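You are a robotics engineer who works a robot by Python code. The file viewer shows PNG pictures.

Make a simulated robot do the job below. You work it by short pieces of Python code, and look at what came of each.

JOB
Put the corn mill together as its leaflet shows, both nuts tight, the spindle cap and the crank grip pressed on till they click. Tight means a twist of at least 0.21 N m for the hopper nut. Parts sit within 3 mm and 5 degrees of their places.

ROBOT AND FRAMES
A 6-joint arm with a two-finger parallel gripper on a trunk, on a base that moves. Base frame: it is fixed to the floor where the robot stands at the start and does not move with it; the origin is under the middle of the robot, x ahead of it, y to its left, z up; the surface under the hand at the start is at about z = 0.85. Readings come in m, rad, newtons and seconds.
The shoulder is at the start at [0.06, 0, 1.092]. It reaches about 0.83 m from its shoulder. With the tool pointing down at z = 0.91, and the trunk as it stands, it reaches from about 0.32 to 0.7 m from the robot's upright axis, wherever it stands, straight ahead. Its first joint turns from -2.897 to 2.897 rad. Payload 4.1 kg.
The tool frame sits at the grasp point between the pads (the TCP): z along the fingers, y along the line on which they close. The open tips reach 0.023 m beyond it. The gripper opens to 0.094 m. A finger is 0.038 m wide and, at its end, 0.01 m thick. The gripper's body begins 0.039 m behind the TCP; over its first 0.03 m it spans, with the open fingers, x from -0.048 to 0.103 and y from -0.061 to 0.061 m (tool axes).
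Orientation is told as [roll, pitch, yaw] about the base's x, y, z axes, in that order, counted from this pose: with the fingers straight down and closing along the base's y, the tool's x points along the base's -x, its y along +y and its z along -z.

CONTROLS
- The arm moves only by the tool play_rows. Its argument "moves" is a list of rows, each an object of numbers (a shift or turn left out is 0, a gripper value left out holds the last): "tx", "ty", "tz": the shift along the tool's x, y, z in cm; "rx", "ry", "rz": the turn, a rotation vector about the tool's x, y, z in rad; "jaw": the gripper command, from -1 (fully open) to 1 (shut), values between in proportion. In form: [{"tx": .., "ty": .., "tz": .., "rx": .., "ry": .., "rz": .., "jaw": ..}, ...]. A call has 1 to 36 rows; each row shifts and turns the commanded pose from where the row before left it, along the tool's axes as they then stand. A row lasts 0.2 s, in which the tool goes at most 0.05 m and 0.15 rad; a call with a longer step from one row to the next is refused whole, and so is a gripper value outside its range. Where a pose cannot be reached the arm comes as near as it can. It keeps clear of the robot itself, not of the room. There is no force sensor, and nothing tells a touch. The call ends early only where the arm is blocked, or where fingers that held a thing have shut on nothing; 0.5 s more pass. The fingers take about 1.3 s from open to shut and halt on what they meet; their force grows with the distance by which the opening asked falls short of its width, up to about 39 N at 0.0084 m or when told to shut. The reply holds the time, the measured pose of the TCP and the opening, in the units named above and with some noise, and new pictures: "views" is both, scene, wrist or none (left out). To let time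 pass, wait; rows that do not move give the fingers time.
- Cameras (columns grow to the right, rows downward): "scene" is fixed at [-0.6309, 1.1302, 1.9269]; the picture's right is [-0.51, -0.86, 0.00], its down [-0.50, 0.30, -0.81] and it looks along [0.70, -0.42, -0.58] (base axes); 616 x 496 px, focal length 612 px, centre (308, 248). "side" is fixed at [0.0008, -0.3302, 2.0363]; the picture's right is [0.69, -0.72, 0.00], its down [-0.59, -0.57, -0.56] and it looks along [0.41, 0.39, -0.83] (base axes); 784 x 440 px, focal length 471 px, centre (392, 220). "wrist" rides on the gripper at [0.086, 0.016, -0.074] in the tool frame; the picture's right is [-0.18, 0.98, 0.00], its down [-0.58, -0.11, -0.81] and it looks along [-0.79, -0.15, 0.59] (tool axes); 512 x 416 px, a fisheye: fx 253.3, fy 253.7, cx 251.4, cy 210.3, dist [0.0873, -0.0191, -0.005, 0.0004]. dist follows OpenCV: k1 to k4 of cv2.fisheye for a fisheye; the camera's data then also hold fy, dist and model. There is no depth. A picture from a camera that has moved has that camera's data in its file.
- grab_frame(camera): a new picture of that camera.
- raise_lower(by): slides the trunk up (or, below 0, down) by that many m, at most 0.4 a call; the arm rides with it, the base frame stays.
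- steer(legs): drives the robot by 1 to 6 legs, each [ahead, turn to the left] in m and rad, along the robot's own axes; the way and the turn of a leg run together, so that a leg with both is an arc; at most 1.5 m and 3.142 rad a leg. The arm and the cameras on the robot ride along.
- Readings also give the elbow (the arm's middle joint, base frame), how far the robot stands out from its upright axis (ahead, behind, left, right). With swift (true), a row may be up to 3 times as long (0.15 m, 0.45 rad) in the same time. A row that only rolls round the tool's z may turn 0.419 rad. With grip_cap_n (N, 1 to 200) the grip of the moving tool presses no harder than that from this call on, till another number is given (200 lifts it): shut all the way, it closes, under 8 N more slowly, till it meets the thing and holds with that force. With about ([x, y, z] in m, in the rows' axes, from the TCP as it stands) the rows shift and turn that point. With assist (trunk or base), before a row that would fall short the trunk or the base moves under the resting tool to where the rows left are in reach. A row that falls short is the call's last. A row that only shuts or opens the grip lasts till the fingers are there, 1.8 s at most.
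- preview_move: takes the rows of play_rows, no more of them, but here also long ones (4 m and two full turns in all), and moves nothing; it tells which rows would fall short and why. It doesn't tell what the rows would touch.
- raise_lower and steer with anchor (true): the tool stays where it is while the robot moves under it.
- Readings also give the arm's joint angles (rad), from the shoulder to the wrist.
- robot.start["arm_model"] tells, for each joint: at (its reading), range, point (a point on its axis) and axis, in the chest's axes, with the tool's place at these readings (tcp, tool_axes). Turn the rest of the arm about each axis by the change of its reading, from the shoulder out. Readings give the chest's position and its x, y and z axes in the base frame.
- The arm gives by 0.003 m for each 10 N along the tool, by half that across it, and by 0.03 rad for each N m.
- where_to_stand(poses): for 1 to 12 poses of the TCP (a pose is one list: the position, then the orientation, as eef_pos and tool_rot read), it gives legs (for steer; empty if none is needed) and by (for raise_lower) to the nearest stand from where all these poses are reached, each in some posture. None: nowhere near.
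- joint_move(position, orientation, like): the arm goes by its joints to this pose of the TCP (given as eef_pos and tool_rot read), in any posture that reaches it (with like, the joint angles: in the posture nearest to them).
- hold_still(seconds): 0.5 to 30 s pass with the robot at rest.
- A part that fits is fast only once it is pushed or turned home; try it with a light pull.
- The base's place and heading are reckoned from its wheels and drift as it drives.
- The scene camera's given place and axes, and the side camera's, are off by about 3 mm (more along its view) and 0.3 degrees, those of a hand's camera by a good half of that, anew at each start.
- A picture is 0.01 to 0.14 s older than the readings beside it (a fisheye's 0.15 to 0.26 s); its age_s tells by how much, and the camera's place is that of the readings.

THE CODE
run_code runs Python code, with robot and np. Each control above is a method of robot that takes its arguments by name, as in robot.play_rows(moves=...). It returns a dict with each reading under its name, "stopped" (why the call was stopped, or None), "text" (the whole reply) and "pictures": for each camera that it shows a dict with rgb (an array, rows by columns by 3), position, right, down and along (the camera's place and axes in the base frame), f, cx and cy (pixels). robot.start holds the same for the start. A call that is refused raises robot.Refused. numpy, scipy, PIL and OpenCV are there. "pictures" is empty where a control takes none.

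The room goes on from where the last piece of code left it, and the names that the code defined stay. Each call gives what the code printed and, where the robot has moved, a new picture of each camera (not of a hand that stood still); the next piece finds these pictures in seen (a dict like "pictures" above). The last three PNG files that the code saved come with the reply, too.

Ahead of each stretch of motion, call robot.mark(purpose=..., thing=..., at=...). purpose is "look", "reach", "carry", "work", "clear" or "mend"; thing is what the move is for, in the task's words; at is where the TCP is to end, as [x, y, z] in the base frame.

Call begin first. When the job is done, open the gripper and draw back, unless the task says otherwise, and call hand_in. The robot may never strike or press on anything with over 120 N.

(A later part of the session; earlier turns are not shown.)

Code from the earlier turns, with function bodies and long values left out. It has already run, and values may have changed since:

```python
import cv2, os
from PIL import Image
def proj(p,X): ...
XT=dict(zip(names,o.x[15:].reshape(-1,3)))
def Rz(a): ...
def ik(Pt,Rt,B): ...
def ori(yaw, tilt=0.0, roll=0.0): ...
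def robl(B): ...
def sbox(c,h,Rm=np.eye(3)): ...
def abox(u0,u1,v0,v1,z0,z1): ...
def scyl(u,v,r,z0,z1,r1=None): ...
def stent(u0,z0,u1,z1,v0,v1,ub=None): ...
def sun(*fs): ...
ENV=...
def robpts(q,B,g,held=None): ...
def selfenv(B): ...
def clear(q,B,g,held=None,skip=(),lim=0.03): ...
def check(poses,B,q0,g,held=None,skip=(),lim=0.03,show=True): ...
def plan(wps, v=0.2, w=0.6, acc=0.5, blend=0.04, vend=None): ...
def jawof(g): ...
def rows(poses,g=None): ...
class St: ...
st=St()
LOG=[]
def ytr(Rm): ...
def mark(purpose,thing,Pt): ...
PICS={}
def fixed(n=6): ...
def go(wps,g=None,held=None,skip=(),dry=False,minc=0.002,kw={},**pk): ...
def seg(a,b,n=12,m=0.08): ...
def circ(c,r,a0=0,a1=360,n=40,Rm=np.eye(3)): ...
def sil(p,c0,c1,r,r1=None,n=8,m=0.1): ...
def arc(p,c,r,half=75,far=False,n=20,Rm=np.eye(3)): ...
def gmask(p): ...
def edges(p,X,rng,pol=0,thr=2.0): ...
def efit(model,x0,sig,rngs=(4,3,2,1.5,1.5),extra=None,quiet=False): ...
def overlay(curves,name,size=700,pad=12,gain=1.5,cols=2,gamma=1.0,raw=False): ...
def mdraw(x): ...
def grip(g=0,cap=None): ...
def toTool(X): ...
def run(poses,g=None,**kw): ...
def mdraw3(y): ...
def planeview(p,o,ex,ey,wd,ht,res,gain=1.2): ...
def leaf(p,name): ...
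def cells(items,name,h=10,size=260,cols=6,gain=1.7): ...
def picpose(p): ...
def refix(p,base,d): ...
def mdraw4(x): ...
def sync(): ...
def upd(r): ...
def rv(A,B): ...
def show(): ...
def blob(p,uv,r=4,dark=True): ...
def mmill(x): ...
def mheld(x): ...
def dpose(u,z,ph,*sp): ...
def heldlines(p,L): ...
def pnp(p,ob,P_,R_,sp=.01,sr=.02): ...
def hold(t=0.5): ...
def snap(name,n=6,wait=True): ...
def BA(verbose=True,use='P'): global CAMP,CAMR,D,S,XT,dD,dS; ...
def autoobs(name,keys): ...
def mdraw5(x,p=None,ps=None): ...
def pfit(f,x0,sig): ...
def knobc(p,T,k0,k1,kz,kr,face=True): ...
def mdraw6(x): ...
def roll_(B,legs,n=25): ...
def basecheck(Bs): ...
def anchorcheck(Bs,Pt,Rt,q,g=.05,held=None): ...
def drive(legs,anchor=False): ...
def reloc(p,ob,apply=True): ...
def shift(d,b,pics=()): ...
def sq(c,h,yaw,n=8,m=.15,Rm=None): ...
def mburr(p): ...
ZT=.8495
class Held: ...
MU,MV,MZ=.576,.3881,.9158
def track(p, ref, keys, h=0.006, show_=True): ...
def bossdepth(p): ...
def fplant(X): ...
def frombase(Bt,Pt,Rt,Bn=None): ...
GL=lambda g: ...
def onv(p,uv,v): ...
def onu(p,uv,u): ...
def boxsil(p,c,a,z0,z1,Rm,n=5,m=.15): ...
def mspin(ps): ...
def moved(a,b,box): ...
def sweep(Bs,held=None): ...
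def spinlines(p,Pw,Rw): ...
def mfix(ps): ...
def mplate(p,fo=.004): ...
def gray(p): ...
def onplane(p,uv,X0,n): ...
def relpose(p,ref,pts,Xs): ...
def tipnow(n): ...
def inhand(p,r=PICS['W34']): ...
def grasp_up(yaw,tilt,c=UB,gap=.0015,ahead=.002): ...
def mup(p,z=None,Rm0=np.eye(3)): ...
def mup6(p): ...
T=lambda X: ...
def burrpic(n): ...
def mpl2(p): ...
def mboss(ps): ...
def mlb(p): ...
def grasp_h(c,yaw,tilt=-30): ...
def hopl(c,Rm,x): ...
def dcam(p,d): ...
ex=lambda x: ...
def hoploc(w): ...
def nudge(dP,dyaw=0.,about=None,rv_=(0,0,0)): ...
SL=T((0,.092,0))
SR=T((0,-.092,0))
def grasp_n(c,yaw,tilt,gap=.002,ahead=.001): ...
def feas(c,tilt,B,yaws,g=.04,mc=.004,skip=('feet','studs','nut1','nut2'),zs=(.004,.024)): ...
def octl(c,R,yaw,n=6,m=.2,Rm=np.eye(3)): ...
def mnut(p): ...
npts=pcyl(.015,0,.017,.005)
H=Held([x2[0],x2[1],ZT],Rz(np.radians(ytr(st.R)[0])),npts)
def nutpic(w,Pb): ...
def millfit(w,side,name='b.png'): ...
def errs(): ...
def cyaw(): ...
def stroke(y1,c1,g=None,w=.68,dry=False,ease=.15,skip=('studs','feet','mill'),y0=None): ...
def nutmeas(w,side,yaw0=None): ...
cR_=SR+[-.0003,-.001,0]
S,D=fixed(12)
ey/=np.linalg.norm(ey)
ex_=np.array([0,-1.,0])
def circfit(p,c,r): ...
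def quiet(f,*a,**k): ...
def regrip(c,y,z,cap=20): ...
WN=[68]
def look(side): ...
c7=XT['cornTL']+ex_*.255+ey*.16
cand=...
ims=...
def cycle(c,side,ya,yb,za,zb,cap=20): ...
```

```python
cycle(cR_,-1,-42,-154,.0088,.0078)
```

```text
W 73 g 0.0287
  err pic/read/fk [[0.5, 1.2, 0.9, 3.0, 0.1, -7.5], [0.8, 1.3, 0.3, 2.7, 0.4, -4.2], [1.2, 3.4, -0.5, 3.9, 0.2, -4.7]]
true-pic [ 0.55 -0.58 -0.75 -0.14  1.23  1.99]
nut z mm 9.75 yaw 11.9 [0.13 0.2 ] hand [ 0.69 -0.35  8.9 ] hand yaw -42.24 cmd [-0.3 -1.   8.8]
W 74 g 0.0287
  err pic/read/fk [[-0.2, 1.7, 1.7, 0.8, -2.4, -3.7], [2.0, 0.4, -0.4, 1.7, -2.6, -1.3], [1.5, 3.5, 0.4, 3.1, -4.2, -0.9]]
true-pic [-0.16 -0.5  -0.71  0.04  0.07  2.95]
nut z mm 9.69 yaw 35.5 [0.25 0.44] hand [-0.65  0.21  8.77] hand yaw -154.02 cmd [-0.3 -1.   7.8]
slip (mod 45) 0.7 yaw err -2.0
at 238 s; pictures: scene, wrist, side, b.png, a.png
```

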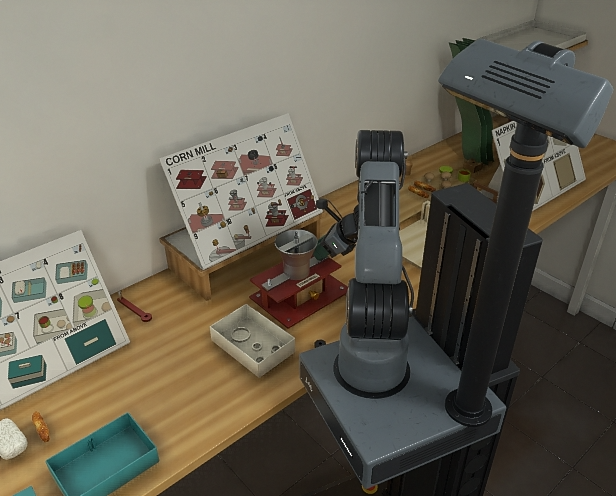

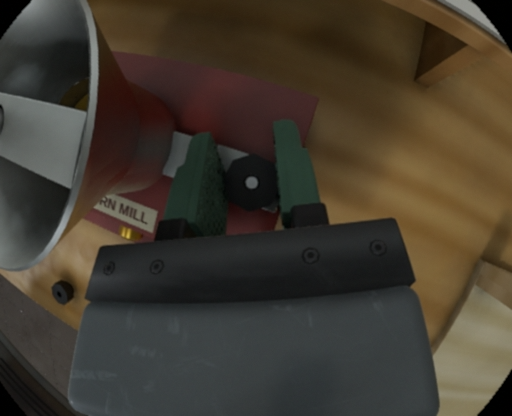

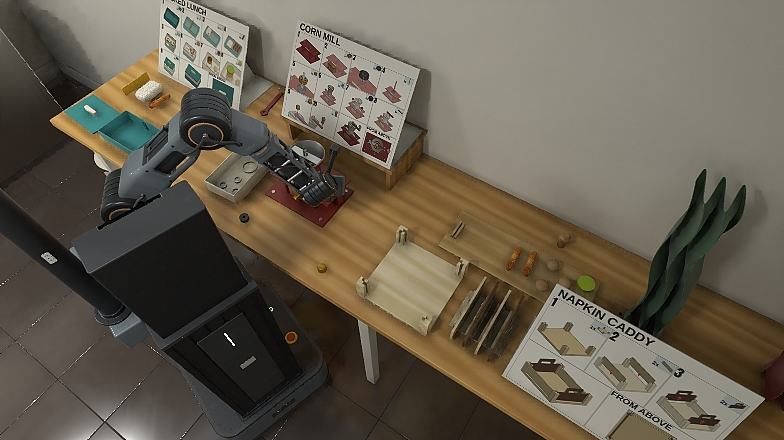

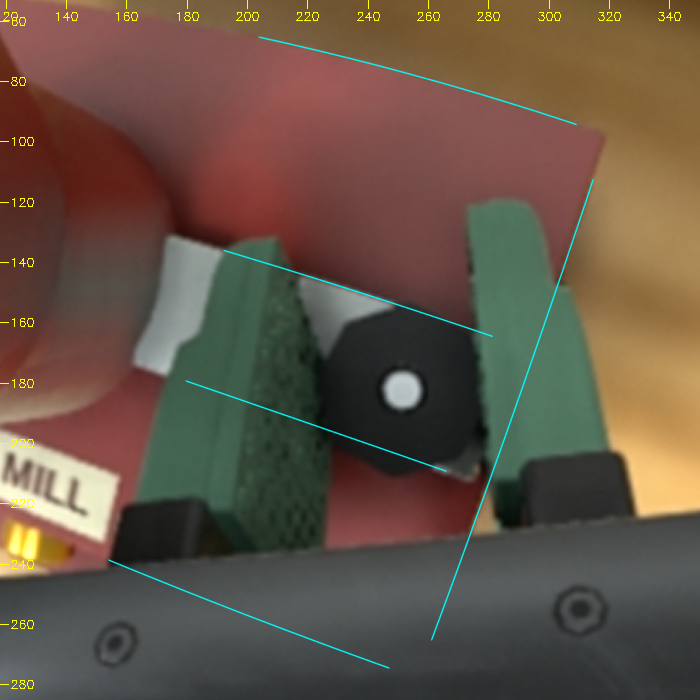

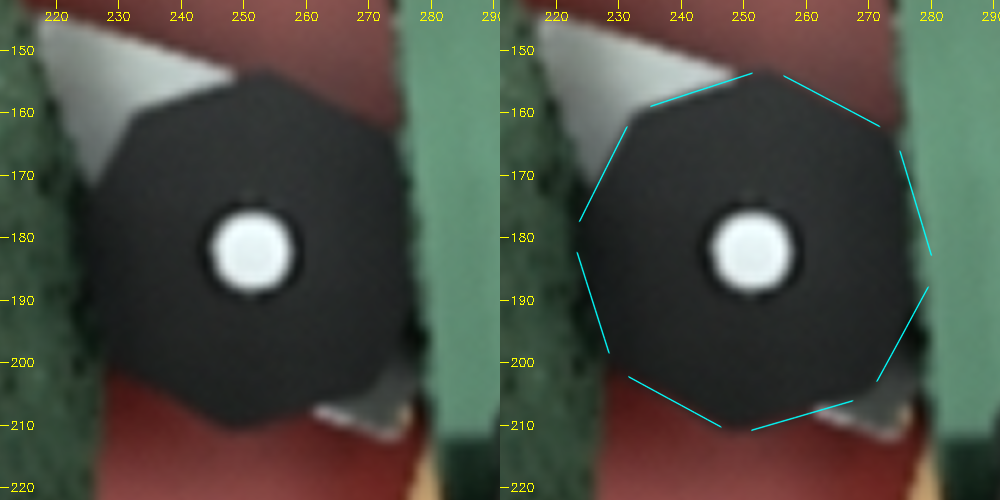

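```python
z=.0086
for i in range(3):
    sl,ye=cycle(cR_,-1,-42,-154,z,z-.0008); z-=.0004
    if abs(sl)>3 or ye>3: break
```

```text
W 75 g 0.0289
  err pic/read/fk [[1.0, -0.6, 0.3, 2.6, 1.4, -12.0], [1.9, 1.1, 0.8, 4.0, 1.9, -9.2], [2.3, 2.7, 0.1, 2.1, -0.6, -8.0]]
true-pic [ 0.72  0.54 -0.43 -0.12  2.4   0.65]
nut z mm 9.50 yaw 35.3 [0.27 0.28] hand [ 1.32 -1.04  8.44] hand yaw -42.69 cmd [-0.3 -1.   8.6]
W 76 g 0.0289
  err pic/read/fk [[-0.7, -1.1, 0.9, 0.9, -5.0, -6.9], [-0.1, 0.7, -0.4, 1.8, -5.9, -5.7], [0.7, 3.6, -0.4, 2.2, -4.8, -4.1]]
true-pic [-0.74  1.94 -0.01  0.05  0.11  2.43]
nut z mm 9.38 yaw 12.5 [0.02 0.56] hand [-1.73 -0.18  8.74] hand yaw -154.18 cmd [-0.3 -1.   7.8]
slip (mod 45) -0.9 yaw err -5.6
W 77 g 0.0289
  err pic/read/fk [[1.6, -0.8, -0.5, 2.4, 1.5, -5.5], [1.1, -0.4, 0.4, 0.6, 2.3, -2.4], [2.8, 1.7, 0.9, 1.0, 0.8, -1.6]]
true-pic [ 0.85  0.14  0.97 -0.1   3.78  1.37]
nut z mm 9.27 yaw 12.4 [0.25 0.23] hand [ 2.06 -1.64  8.65] hand yaw -42.35 cmd [-0.3 -1.   8.2]
W 78 g 0.0289
  err pic/read/fk [[-1.9, 0.2, 1.1, 2.5, 0.0, -1.2], [-0.1, 2.1, 1.0, 2.6, -1.1, 0.1], [0.1, 2.6, 0.9, 3.3, -2.0, 1.4]]
true-pic [-0.25  0.39 -0.29 -0.   -0.03  2.34]
nut z mm 8.33 yaw 36.5 [0.15 0.78] hand [-2.41 -0.45  8.23] hand yaw -154.06 cmd [-0.3 -1.   7.4]
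slip (mod 45) 1.1 yaw err 0.1
W 79 g 0.0285
  err pic/read/fk [[1.3, -0.7, 3.2, 2.2, -4.0, -4.6], [1.5, -0.4, 4.3, 1.0, -3.5, -2.6], [1.8, 1.8, 2.5, 3.0, -3.5, -1.5]]
true-pic [ 1.01  0.25 -1.15 -0.1   2.19  2.43]
nut z mm 9.12 yaw 38.1 [0.3  0.24] hand [ 1.89 -1.42  9.9 ] hand yaw -41.97 cmd [-0.3 -1.   7.8]
W 80 g 0.0283
  err pic/read/fk [[-0.2, 0.0, 2.6, 2.8, -0.3, 0.8], [-0.9, 0.7, 3.1, 3.6, -1.7, 0.8], [-0.3, 1.4, 1.1, 4.3, -0.3, 3.5]]
true-pic [-1.85  0.65  0.59 -0.05 -0.26  3.3 ]
nut z mm 8.76 yaw 16.5 [-0.09  0.72] hand [-2.37 -0.31 10.22] hand yaw -153.89 cmd [-0.3 -1.   7. ]
slip (mod 45) 0.4 yaw err 1.7
at 270 s; pictures: scene, wrist, side, b.png, a.png
```

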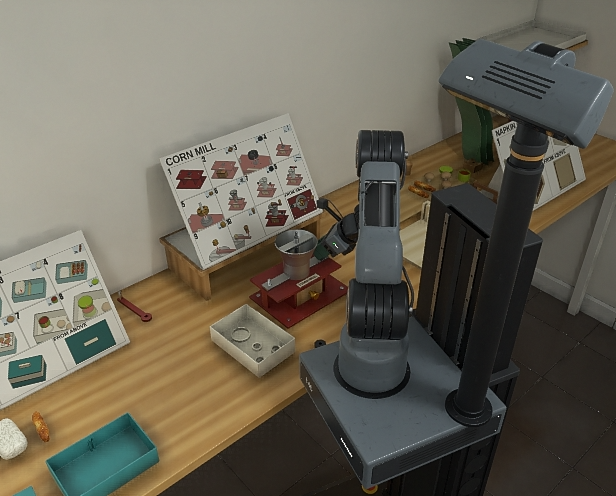

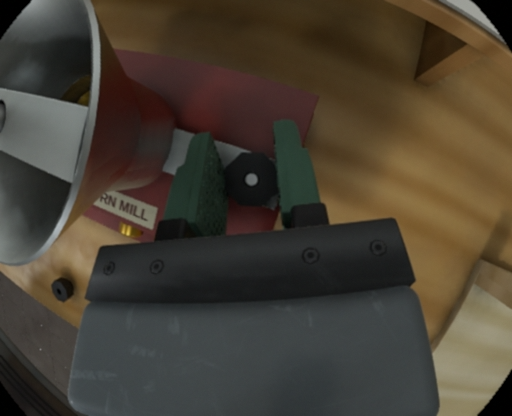

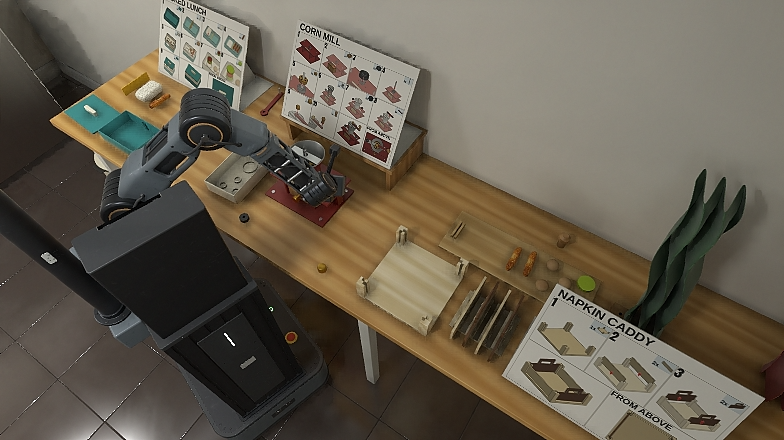

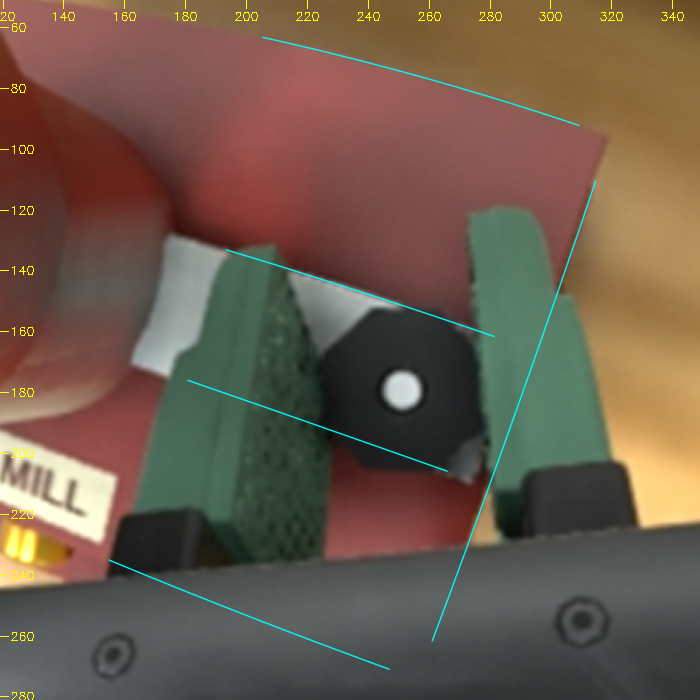

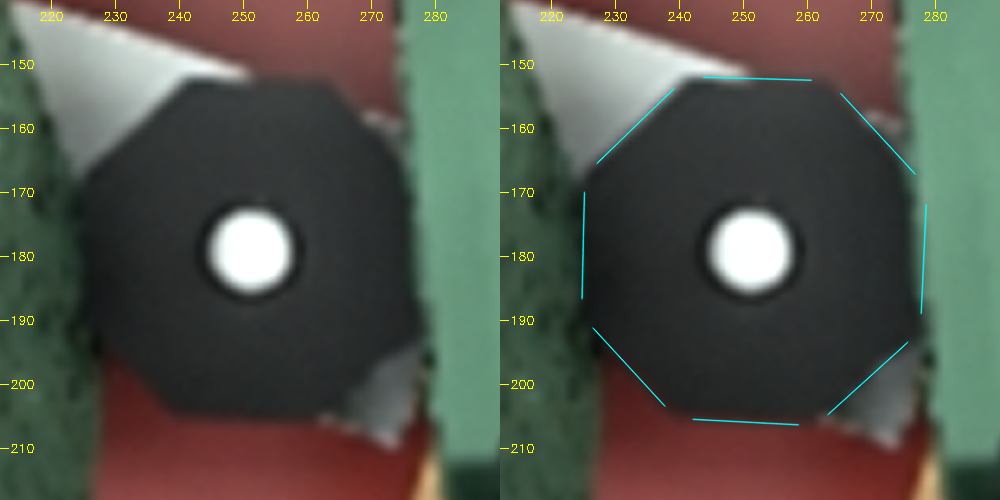

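```python
def resync(side,k=1.,off=(0,.001,.0006)):
    w=PICS['W%d'%(WN[0]-1)]; q=quiet(millfit,w,side); d=(q['P']+q['R']@H.p)-(st.cP+st.cR@H.p)-off; st.cP=st.cP+k*d; print('resync',np.round(k*d*1000,1))
resync(-1)
z=.0078
for i in range(2):
    sl,ye=cycle(cR_,-1,-42.5,-154.5,z,z-.0006); z-=.0003
    if abs(sl)>3 or ye>10: break
    resync(-1,.5)
```

```text
resync [-2.1 -0.3  2.6]
W 81 g 0.0288
  err pic/read/fk [[0.3, -1.3, -0.7, 3.4, -1.4, -7.8], [2.1, -0.4, 0.2, 3.5, -1.8, -5.6], [3.8, -0.2, 0.1, 2.9, -3.3, -4.6]]
true-pic [ 2.83  0.01  0.09 -0.16  4.7   0.88]
nut z mm 8.68 yaw 16.0 [0.34 0.16] hand [ 2.69 -2.26  7.24] hand yaw -42.89 cmd [-0.3 -1.   7.8]
W 82 g 0.0288
  err pic/read/fk [[-3.3, -0.7, -0.2, 6.4, 4.8, 2.3], [-1.9, -0.9, -0.5, 5.3, 4.7, 4.8], [-1.3, 2.3, -0.6, 7.0, 5.5, 5.1]]
true-pic [0.19 1.14 1.11 0.07 0.09 3.08]
nut z mm 8.73 yaw 39.4 [-0.12  0.92] hand [-3.43 -0.54  8.14] hand yaw -154.64 cmd [-0.3 -1.   7.2]
slip (mod 45) 0.4 yaw err 4.1
resync [-1.6 -0.3  0.2]
W 83 g 0.0291
  err pic/read/fk [[1.8, -3.0, 0.3, 0.4, -1.1, -9.8], [3.7, -2.6, 1.2, 0.9, 0.6, -9.0], [5.0, -1.0, 0.4, 1.4, -0.5, -7.1]]
true-pic [ 2.74  0.42 -0.28 -0.14  4.78 -0.8 ]
nut z mm 8.66 yaw 38.5 [0.27 0.23] hand [ 4.09 -3.6   7.51] hand yaw -43.24 cmd [-0.3 -1.   7.5]
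W 84 g 0.0285
  err pic/read/fk [[-2.9, -2.3, 0.8, 1.2, 8.3, 2.0], [-1.5, 0.9, 0.2, 1.2, 8.3, 2.7], [-1.7, 0.9, -0.5, 2.7, 8.0, 2.6]]
true-pic [-1.08  2.34  0.4   0.05 -0.12  3.68]
nut z mm 7.88 yaw 31.9 [-0.18  1.11] hand [-4.24 -0.91  8.12] hand yaw -154.43 cmd [-0.3 -1.   6.9]
slip (mod 45) 15.4 yaw err 2.4
at 291 s; pictures: scene, wrist, side, b.png, a.png
```

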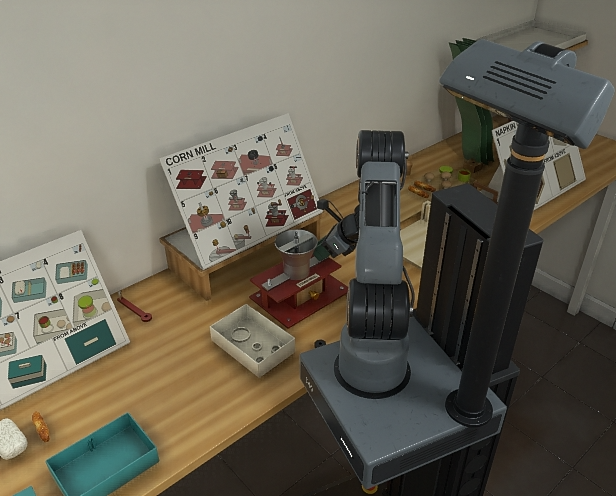

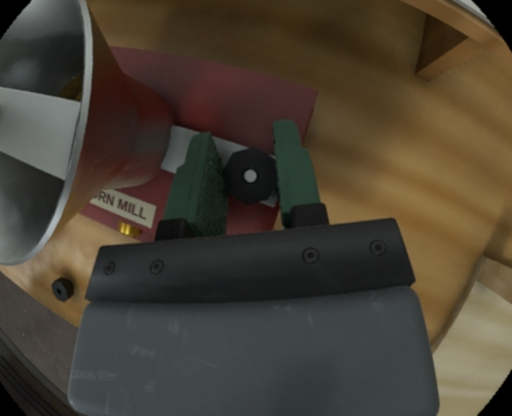

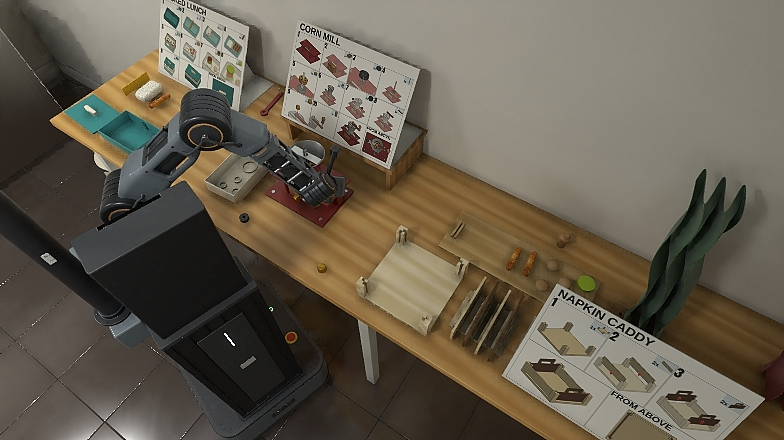

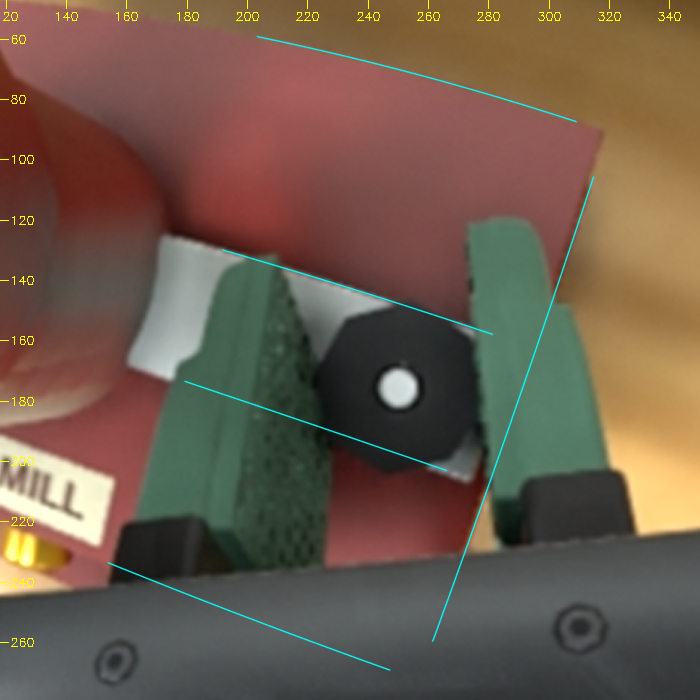

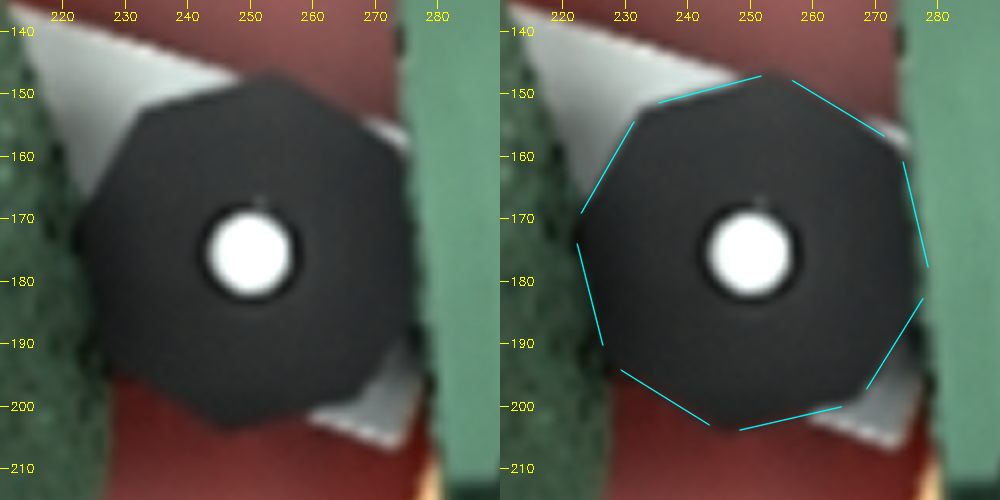

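```python
mark('work','hopper nut',H.at(cR_+[0,0,.007],-154)[0])
errs(); quiet(grip,.04); e,x=look(-1)
for L in LOG[-5:]: print(L['time_s'],np.round(ytr(L['R']),2),np.round(ytr(L['rR']),2),L['grip_width'],L['joint angles'])
```

```text
err pic/read/fk [[-2.9, -2.3, 0.8, 1.2, 8.3, 2.0], [-1.5, 0.9, 0.2, 1.2, 8.3, 2.7], [-1.7, 0.9, -0.5, 2.7, 8.0, 2.6]]
W 85 g 0.0405
  err pic/read/fk [[0.3, -4.2, 0.7, -0.2, 3.3, -7.3], [1.0, -3.0, 1.5, -1.5, 2.5, -6.3], [2.5, -1.1, 0.6, 0.6, 4.1, -3.4]]
true-pic [-0.59  1.96  0.43  0.04 -0.02  1.17]
nut z mm 7.74 yaw 31.8 [0.02 1.54] hand [-0.54 -3.19  8.07] hand yaw -154.92 cmd [-0.3 -1.   6.9]
287.3 [-43.   -44.94   0.52] [-43.   -45.03   0.46] 0.0291 [1.85, 1.241, 0.0, 0.866, 0.131, 1.81, 0.15]
290.8 [-154.46  -44.58    0.09] [-154.44  -44.63    0.  ] 0.0288 [2.056, 0.742, 0.0, 1.908, 1.375, 0.742, 0.721]
291.3 [-154.65  -44.57    0.06] [-154.61  -44.58    0.06] 0.0285 [2.056, 0.742, 0.0, 1.908, 1.379, 0.74, 0.721]
292.1 [-155.07  -44.77    0.27] [-154.96  -44.75    0.34] 0.0405 [2.053, 0.744, 0.0, 1.901, 1.384, 0.735, 0.724]
292.6 [-154.99  -44.8     0.33] [-154.84  -44.81    0.46] 0.0405 [2.053, 0.744, 0.0, 1.901, 1.386, 0.737, 0.723]
at 293 s; pictures: scene, wrist, side, b.png, a.png
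```

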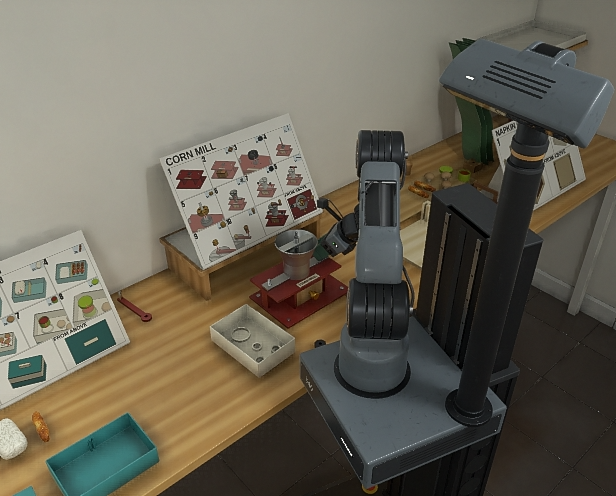

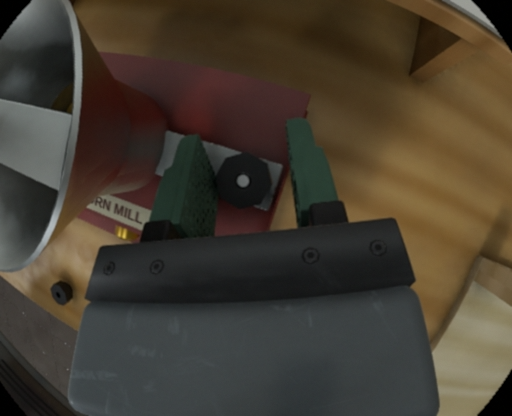

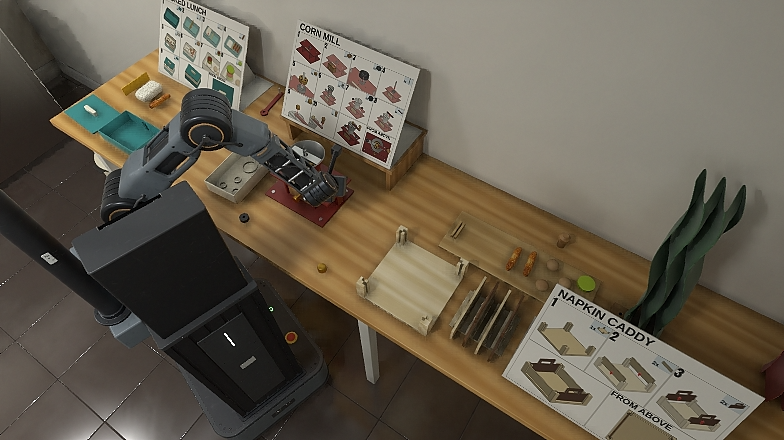

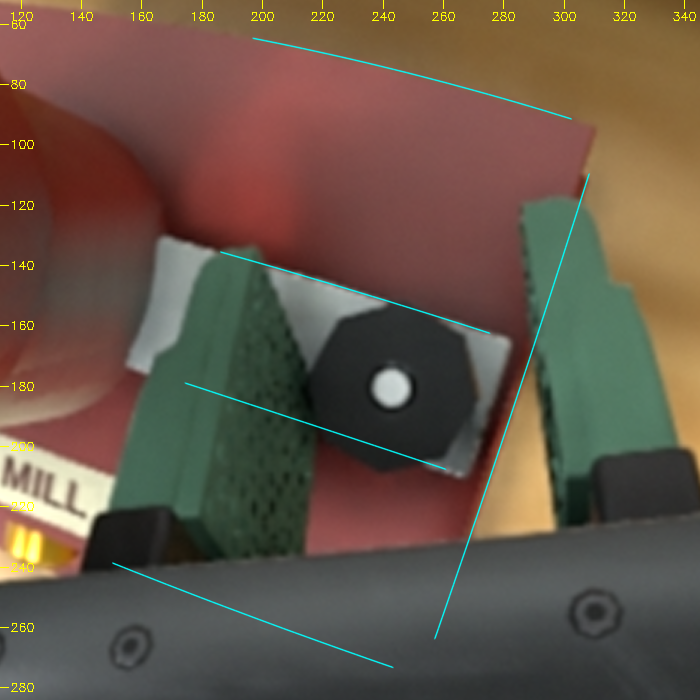

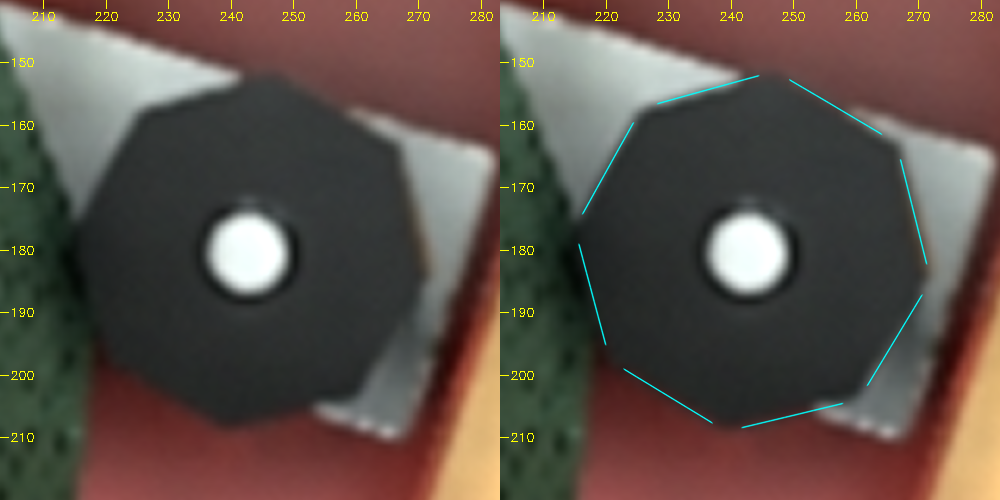

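```python
def resync(side,x,k=1.,off=(0,.001,.0006)):
    w=PICS['W%d'%(WN[0]-1)]; q=quiet(millfit,w,side); d=(q['P']+q['R']@H.p)-np.r_[x[2:4],0]-(st.cP+st.cR@H.p)-off; st.cP=st.cP+k*d; print('resync',np.round(k*d*1000,1))
resync(-1,x)
quiet(stroke,-118,cR_+[0,0,.0072]); e,x=look(-1)
```

```text
resync [-0.3 -4.7  0.6]
W 86 g 0.0405
  err pic/read/fk [[1.3, 0.1, 0.4, 1.5, 3.9, -9.9], [2.6, 1.9, 0.6, 1.7, 5.2, -4.7], [3.4, 3.6, 0.6, 2.0, 4.0, -3.7]]
true-pic [-0.12  0.84  0.05  0.11  0.23  3.51]
nut z mm 7.48 yaw 32.3 [0.13 0.2 ] hand [ 0.85 -0.05  7.62] hand yaw -118.62 cmd [-0.3 -1.   7.2]
at 295 s; pictures: scene, wrist, side, b.png, a.png
```

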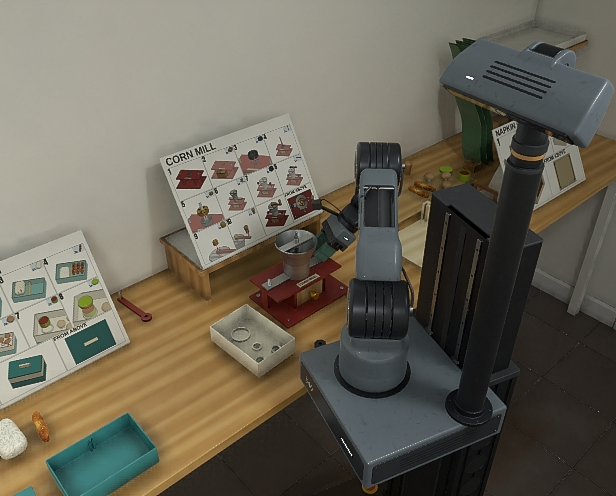

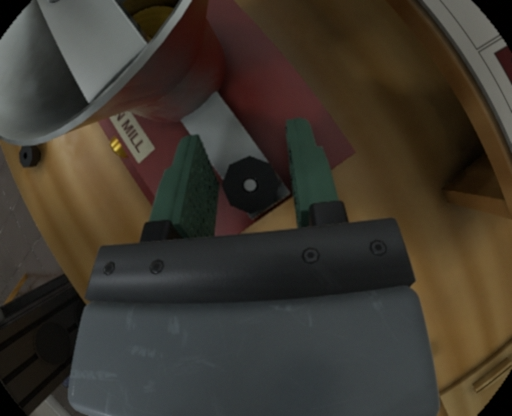

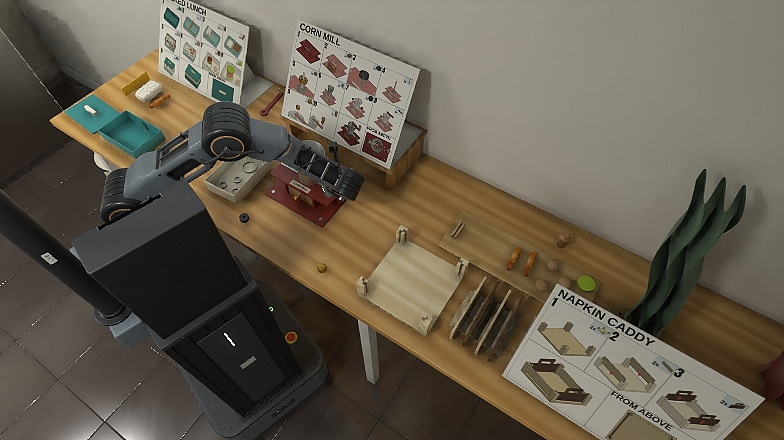

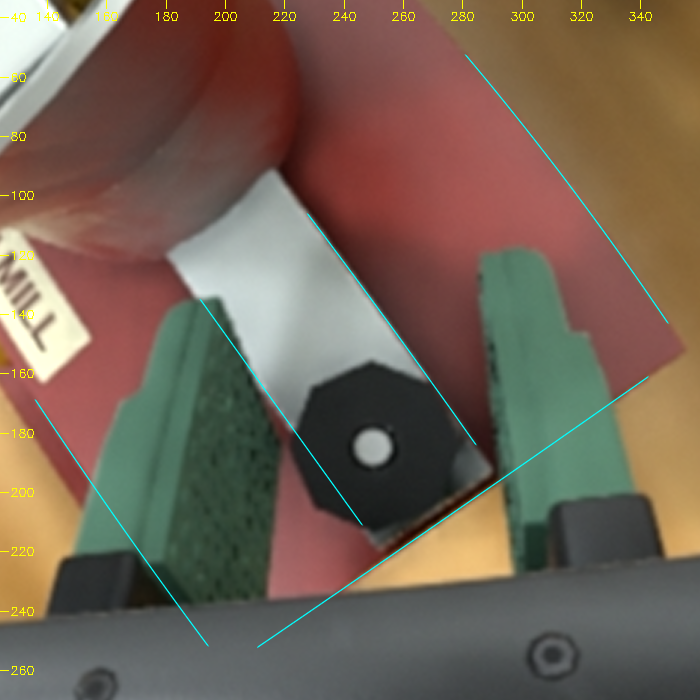

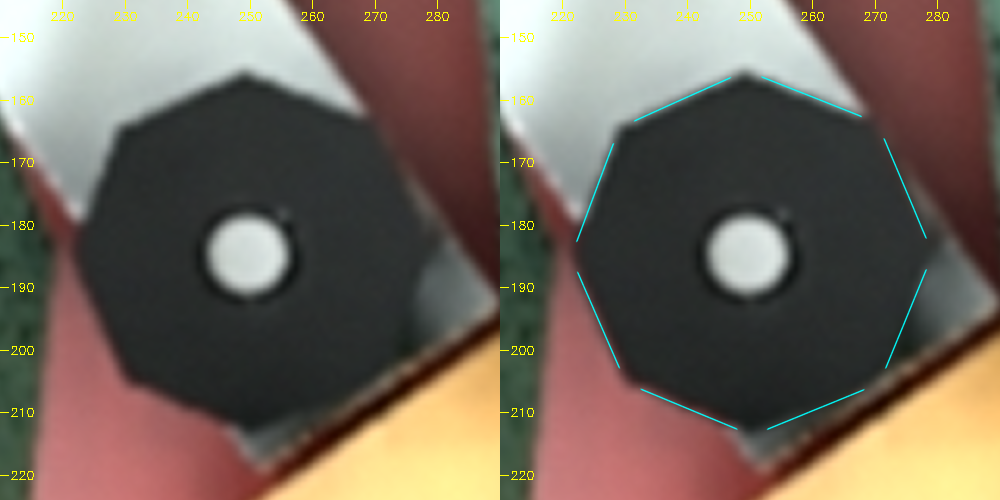

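```python
quiet(grip,0,200); errs()
quiet(stroke,-133,cR_+[0,0,.0072],w=.35); errs(); e,x=look(-1)
```

```text
err pic/read/fk [[1.0, 2.2, 0.7, 4.5, 5.6, -6.9], [1.6, 2.9, 0.2, 4.2, 5.5, -8.2], [2.0, 3.2, 0.3, 2.2, 6.2, -4.8]]
  err pic/read/fk [[0.7, 1.1, 0.5, -0.1, 5.6, 7.2], [1.7, 2.5, 0.2, 0.5, 4.9, 8.7], [2.1, 3.6, -0.4, 2.0, 5.1, 9.5]]
W 87 g 0.0281
  err pic/read/fk [[0.7, 1.1, 0.6, -0.4, 4.4, 1.5], [1.9, 2.5, 0.2, 1.8, 1.8, 1.3], [2.2, 3.6, -0.5, 1.0, 4.1, 4.9]]
true-pic [-0.47  0.11 -0.49  0.01 -0.14  6.28]
nut z mm 7.29 yaw 21.6 [0.11 0.32] hand [-0.07  0.25  7.28] hand yaw -132.71 cmd [-0.3 -1.   7.2]
at 298 s; pictures: scene, wrist, side, b.png, a.png
```

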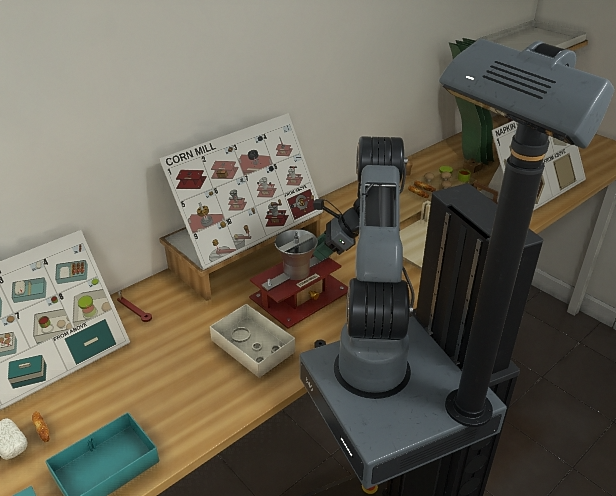

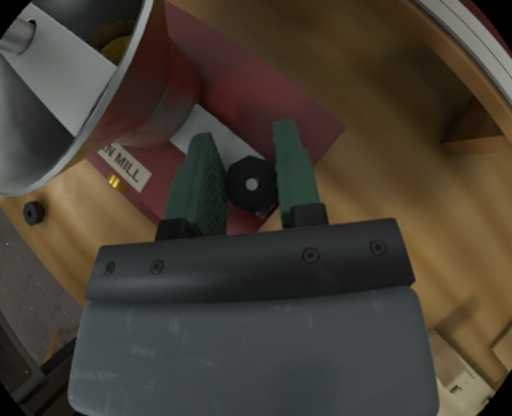

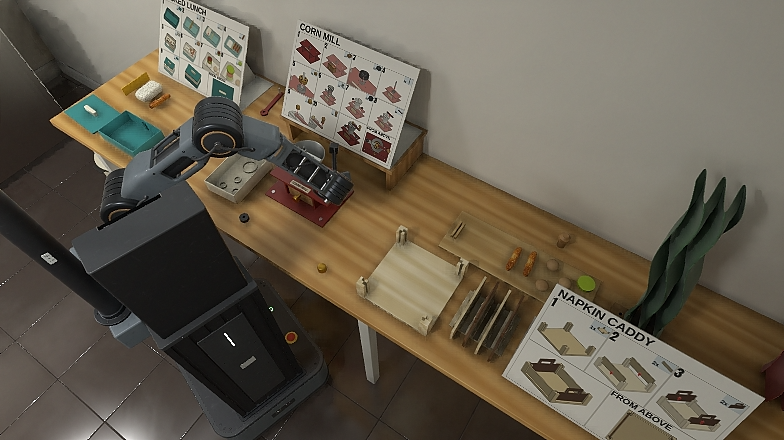

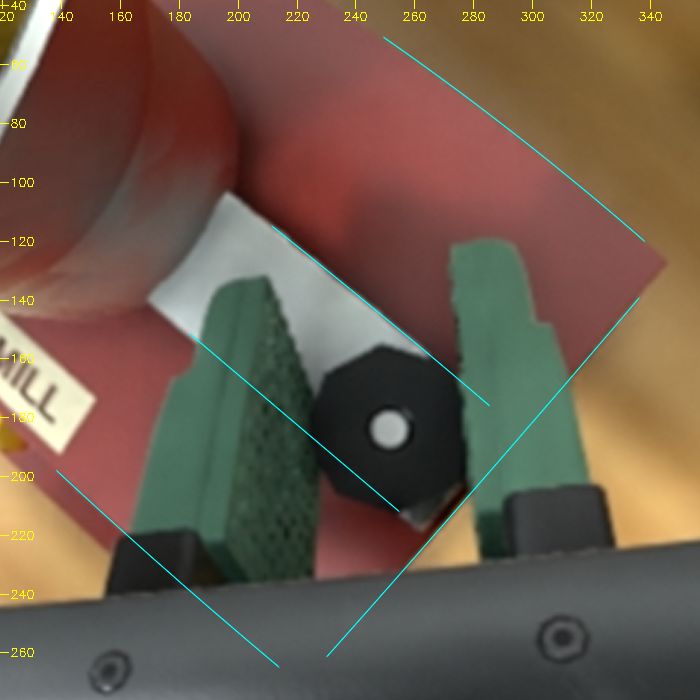

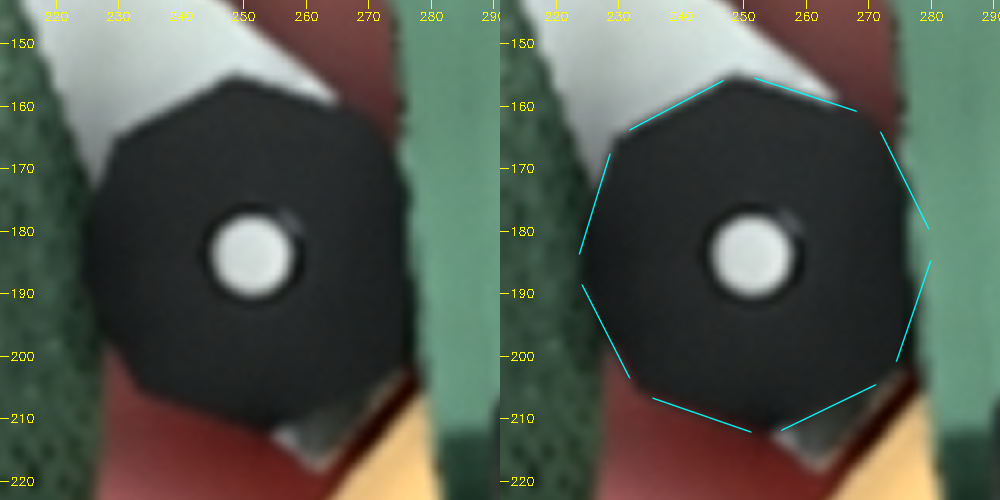

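```python
n2=np.array([.3712,.4877,ZT]); Pg,Rg=grasp_n(n2,-76.5,-45)
mark('clear','hopper nut',st.cP+[-.02,-.02,.04])
quiet(grip,.042); e,x=look(-1); resync(-1,x)
ENV['nutR']=scyl(SR[0],SR[1],.015,MZ,MZ+.025)
wp=[(st.cP+[-.025,-.02,.04],st.cR,.12),([.42,.36,1.0],ori(-98,-45),.2),(Pg+[0,-.002,.045],Rg,.18)]
go(wp,blend=[.025,.07],v=.2)
w=snap('W89'); WN[0]=90; show()
m=mnut(w); x=efit(m,[*n2[:2],.866,np.radians(13.5),.0149,.0041],[.003,.003,.0002,.1,.0003,.001],rngs=(5,4,3,2,1.5)); print(np.degrees(x[3])); overlay(m(x),'a.png',gain=2,raw=True,size=500)
```

```text
W 88 g 0.042
  err pic/read/fk [[0.7, 0.3, 0.4, -0.1, 3.8, -9.0], [3.7, 0.6, 1.0, 2.0, 0.6, -10.4], [3.3, 2.7, 0.2, 0.8, 2.6, -5.6]]
true-pic [ 0.04  0.01 -0.05 -0.02 -0.48  1.55]
nut z mm 7.71 yaw 22.1 [0.08 0.23] hand [ 0.5  -0.65  7.51] hand yaw -133.56 cmd [-0.3 -1.   7.2]
resync [ 0.7 -0.9 -0.3]
n 15 qend [1.92 0.66 0.   2.34 0.61 0.9  0.12] max dq 0.07 min|q6| 0.9 min q4 1.71
[(('fing', 'nutR'), (0.004, 0)), (('fing', 'feet'), (0.0048, 0)), (('fing', 'mill'), (0.008, 0)), (('elb', 'column'), (0.0113, 2)), (('fing', 'studs'), (0.0146, 0)), (('fing', 'hopper'), (0.0175, 0)), (('upa', 'column'), (0.0203, 5)), (('fing', 'tray'), (0.0248, 14)), (('body', 'hopper'), (0.0284, 0)), (('fing', 'nut2'), (0.03, 14))]
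t 302.3 stopped None P [0.3724 0.4841 0.928 ] ytr [-76.87 -44.9   -0.19] g 0.042 q [1.901 0.651 0.    2.342 0.62  0.901 0.126] B [0.1402 0.4869 1.2695 1.1544]
  pic-cmd mm [0.3 2.2 1.8] mrad [-2.2  1.9 -4.1]  pic-read mm [ 0.3 -0.3  0.2] [-0.5  0.9 -1.2]
t 302.8 stopped None P [0.3726 0.4838 0.9283] ytr [-76.92 -44.89  -0.18] g 0.042 q [1.902 0.651 0.    2.34  0.62  0.902 0.126] B [0.1402 0.487  1.2695 1.1544]
  pic-cmd mm [0.5 1.8 2.1] mrad [-2.3  1.8 -5.1]  pic-read mm [ 0.3 -0.3  0.2] [-0.6  0.7 -2.2]
fit [0.37077, 0.48887, 0.866, 0.22504, 0.01487, 0.00409] 
  sd [7e-05, 7e-05, 0.0002, 0.02167, 6e-05, 0.00012] n 64 med px 0.11
12.893817124282707
at 303 s; pictures: scene, wrist, side, b.png, a.png
```

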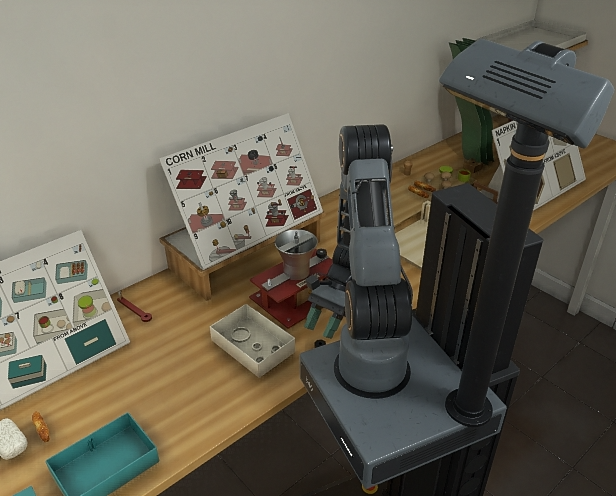

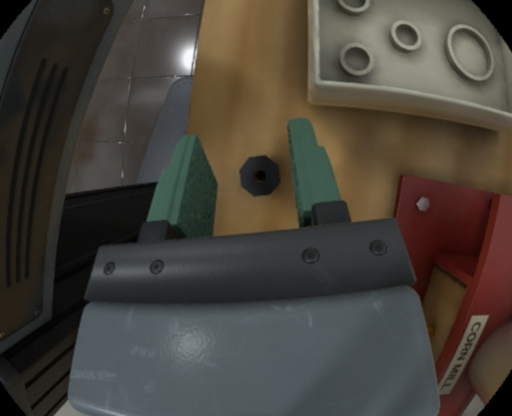

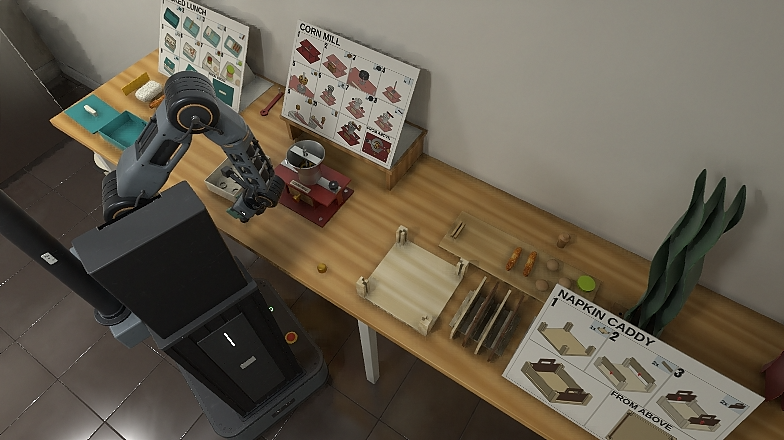

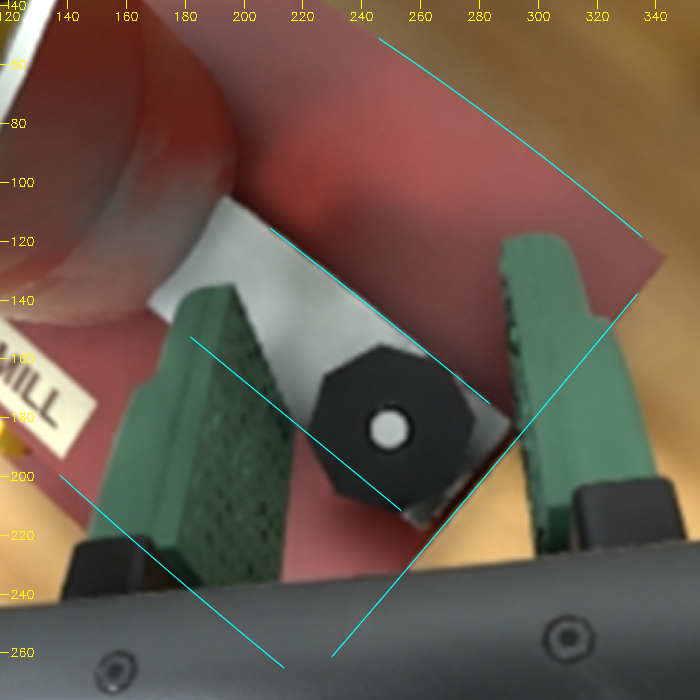

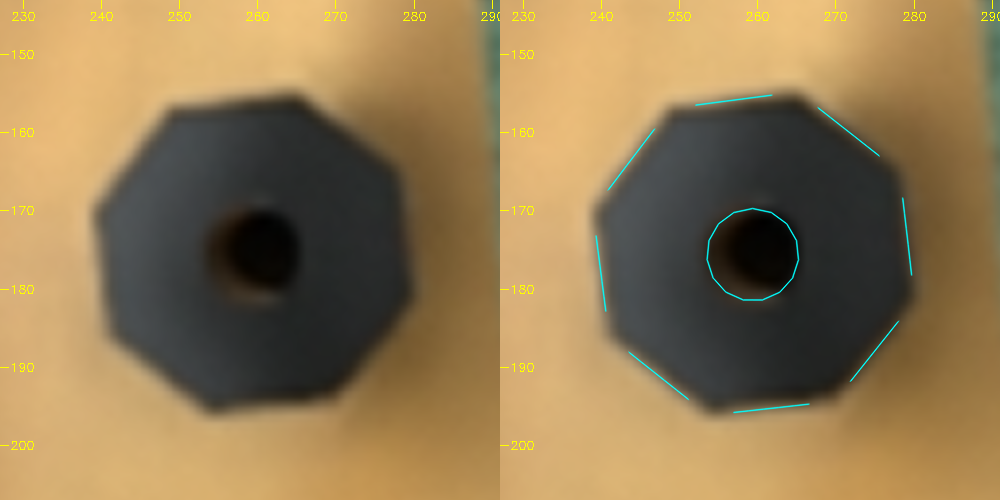

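```python
n2=np.array([x[0],x[1],ZT]); Pg,Rg=grasp_n(n2,-76.5,-45)
mark('reach','hopper nut',Pg)
go([(Pg+[0,-.0025,.012],Rg,.08),(Pg+[0,-.0025,-.001],Rg,.04)],blend=.008,skip=('table',))
print(toTool(n2), st.P+st.R@[-.019,0,.023])
grip(0); w=snap('W90'); WN[0]=91; show()
c=np.r_[x[:3]-st.R[:,1]*toTool(x[:3])[1],x[3:]]; m=mnut(w); x2=efit(m,c,[.003,.003,.0002,.1,.001,.001]); print(np.degrees(x2[3]),toTool(x2[:3])); overlay(m(x2),'a.png',gain=2.5,raw=True,size=500)
ENV.pop('nut2'); H=Held([x2[0],x2[1],ZT],Rz(np.radians(ytr(st.R)[0])),npts)
for y in (165,160,157,154,151,30,27,24,21,18):
    o=[]
    for z in (.007,.011,.029):
        Pt,Rt=H.at(SL+[0,0,z],y); q=ik(Pt,Rt,st.B)[0]; cl=clear(q,st.B,.04,None,('feet','studs','mill'),.02); o.append({k:round(float(v)*1000,1) for k,v in cl.items()})
    print(y,np.round(q,2),o[0],o[2] if y>90 else '')
```

```text
n 6 qend [1.92 0.82 0.   2.28 0.66 0.82 0.04] max dq 0.05 min|q6| 0.82 min q4 2.28
[(('fing', 'nut2'), (0.0053, 3)), (('fing', 'tray'), (0.0112, 4))]
t 304.0 stopped None P [0.374  0.4858 0.8815] ytr [-76.8  -44.84  -0.17] g 0.042 q [1.895 0.819 0.    2.276 0.679 0.82  0.044] B [0.1404 0.4869 1.2695 1.1544]
  pic-cmd mm [2.3 3.2 1.3] mrad [-3.3  1.4 -3. ]  pic-read mm [-0.1  0.4 -0.1] [-4.2 -1.7  0.5]
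[-0.0199 -0.0024  0.0253] [0.3733 0.4885 0.8518]
t 305.0 stopped None P [0.374  0.4856 0.8816] ytr [-76.77 -44.81  -0.13] g 0.0284 q [1.895 0.819 0.    2.276 0.679 0.82  0.044] B [0.1402 0.487  1.2695 1.1544]
  pic-cmd mm [2.4 3.  1.4] mrad [-3.6  0.8 -3. ]  pic-read mm [ 0.   0.4 -0. ] [-4.5 -2.3 -1.5]
t 305.5 stopped None P [0.374  0.4856 0.8816] ytr [-76.77 -44.8   -0.13] g 0.0284 q [1.895 0.819 0.    2.276 0.679 0.82  0.044] B [0.1402 0.487  1.2695 1.1544]
  pic-cmd mm [2.4 2.9 1.4] mrad [-3.7  0.8 -3. ]  pic-read mm [ 0.   0.4 -0. ] [-4.6 -2.3 -1.5]
fit [0.37266, 0.48996, 0.866, 0.23938, 0.01498, 0.00428] 
  sd [9e-05, 7e-05, 0.0002, 0.02626, 7e-05, 0.0001] n 46 med px 0.13
13.715268528957377 [-0.0077 -0.0003  0.0143]
165 [ 1.38  0.46  0.    2.41 -2.93  0.52 -0.08] {('fing', 'hopper'): 15.3, ('body', 'hopper'): 2.3} {('fing', 'hopper'): 7.9, ('body', 'hopper'): 1.7}
160 [ 1.34  0.46  0.    2.41 -2.75  0.53 -0.14] {('fing', 'hopper'): 15.8, ('body', 'hopper'): 6.1} {('fing', 'hopper'): 8.4, ('body', 'hopper'): 4.3}
157 [ 1.32  0.47  0.    2.4  -2.64  0.53 -0.18] {('fing', 'hopper'): 16.0, ('body', 'hopper'): 8.4} {('fing', 'hopper'): 8.6, ('body', 'hopper'): 6.6}
154 [ 1.3   0.47  0.    2.39 -2.54  0.54 -0.22] {('fing', 'hopper'): 16.4, ('body', 'hopper'): 10.9} {('fing', 'hopper'): 9.0, ('body', 'hopper'): 8.4}
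151 [ 1.28  0.47  0.    2.38 -2.44  0.54 -0.26] {('fing', 'hopper'): 16.9, ('body', 'hopper'): 13.4} {('fing', 'hopper'): 9.5, ('body', 'hopper'): 10.4}
30 [ 1.27  0.91  0.    1.46 -0.36  1.49 -0.36] {('fing', 'hopper'): 17.6, ('body', 'hopper'): 14.9, ('wrist', 'cornleaf'): 16.2} 
27 [ 1.28  0.92  0.    1.44 -0.33  1.51 -0.33] {('fing', 'hopper'): 17.1, ('body', 'hopper'): 12.4, ('wrist', 'cornleaf'): 14.5} 
24 [ 1.29  0.92  0.    1.43 -0.31  1.53 -0.31] {('fing', 'hopper'): 16.7, ('body', 'hopper'): 10.0, ('wrist', 'cornleaf'): 13.1} 
21 [ 1.3   0.93  0.    1.41 -0.28  1.54 -0.28] {('fing', 'hopper'): 16.5, ('body', 'hopper'): 7.6, ('wrist', 'cornleaf'): 11.9} 
18 [ 1.31  0.94  0.    1.4  -0.25  1.56 -0.26] {('fing', 'hopper'): 16.3, ('body', 'hopper'): 5.3, ('wrist', 'cornleaf'): 11.0}
at 306 s; pictures: scene, wrist, side, a.png
```

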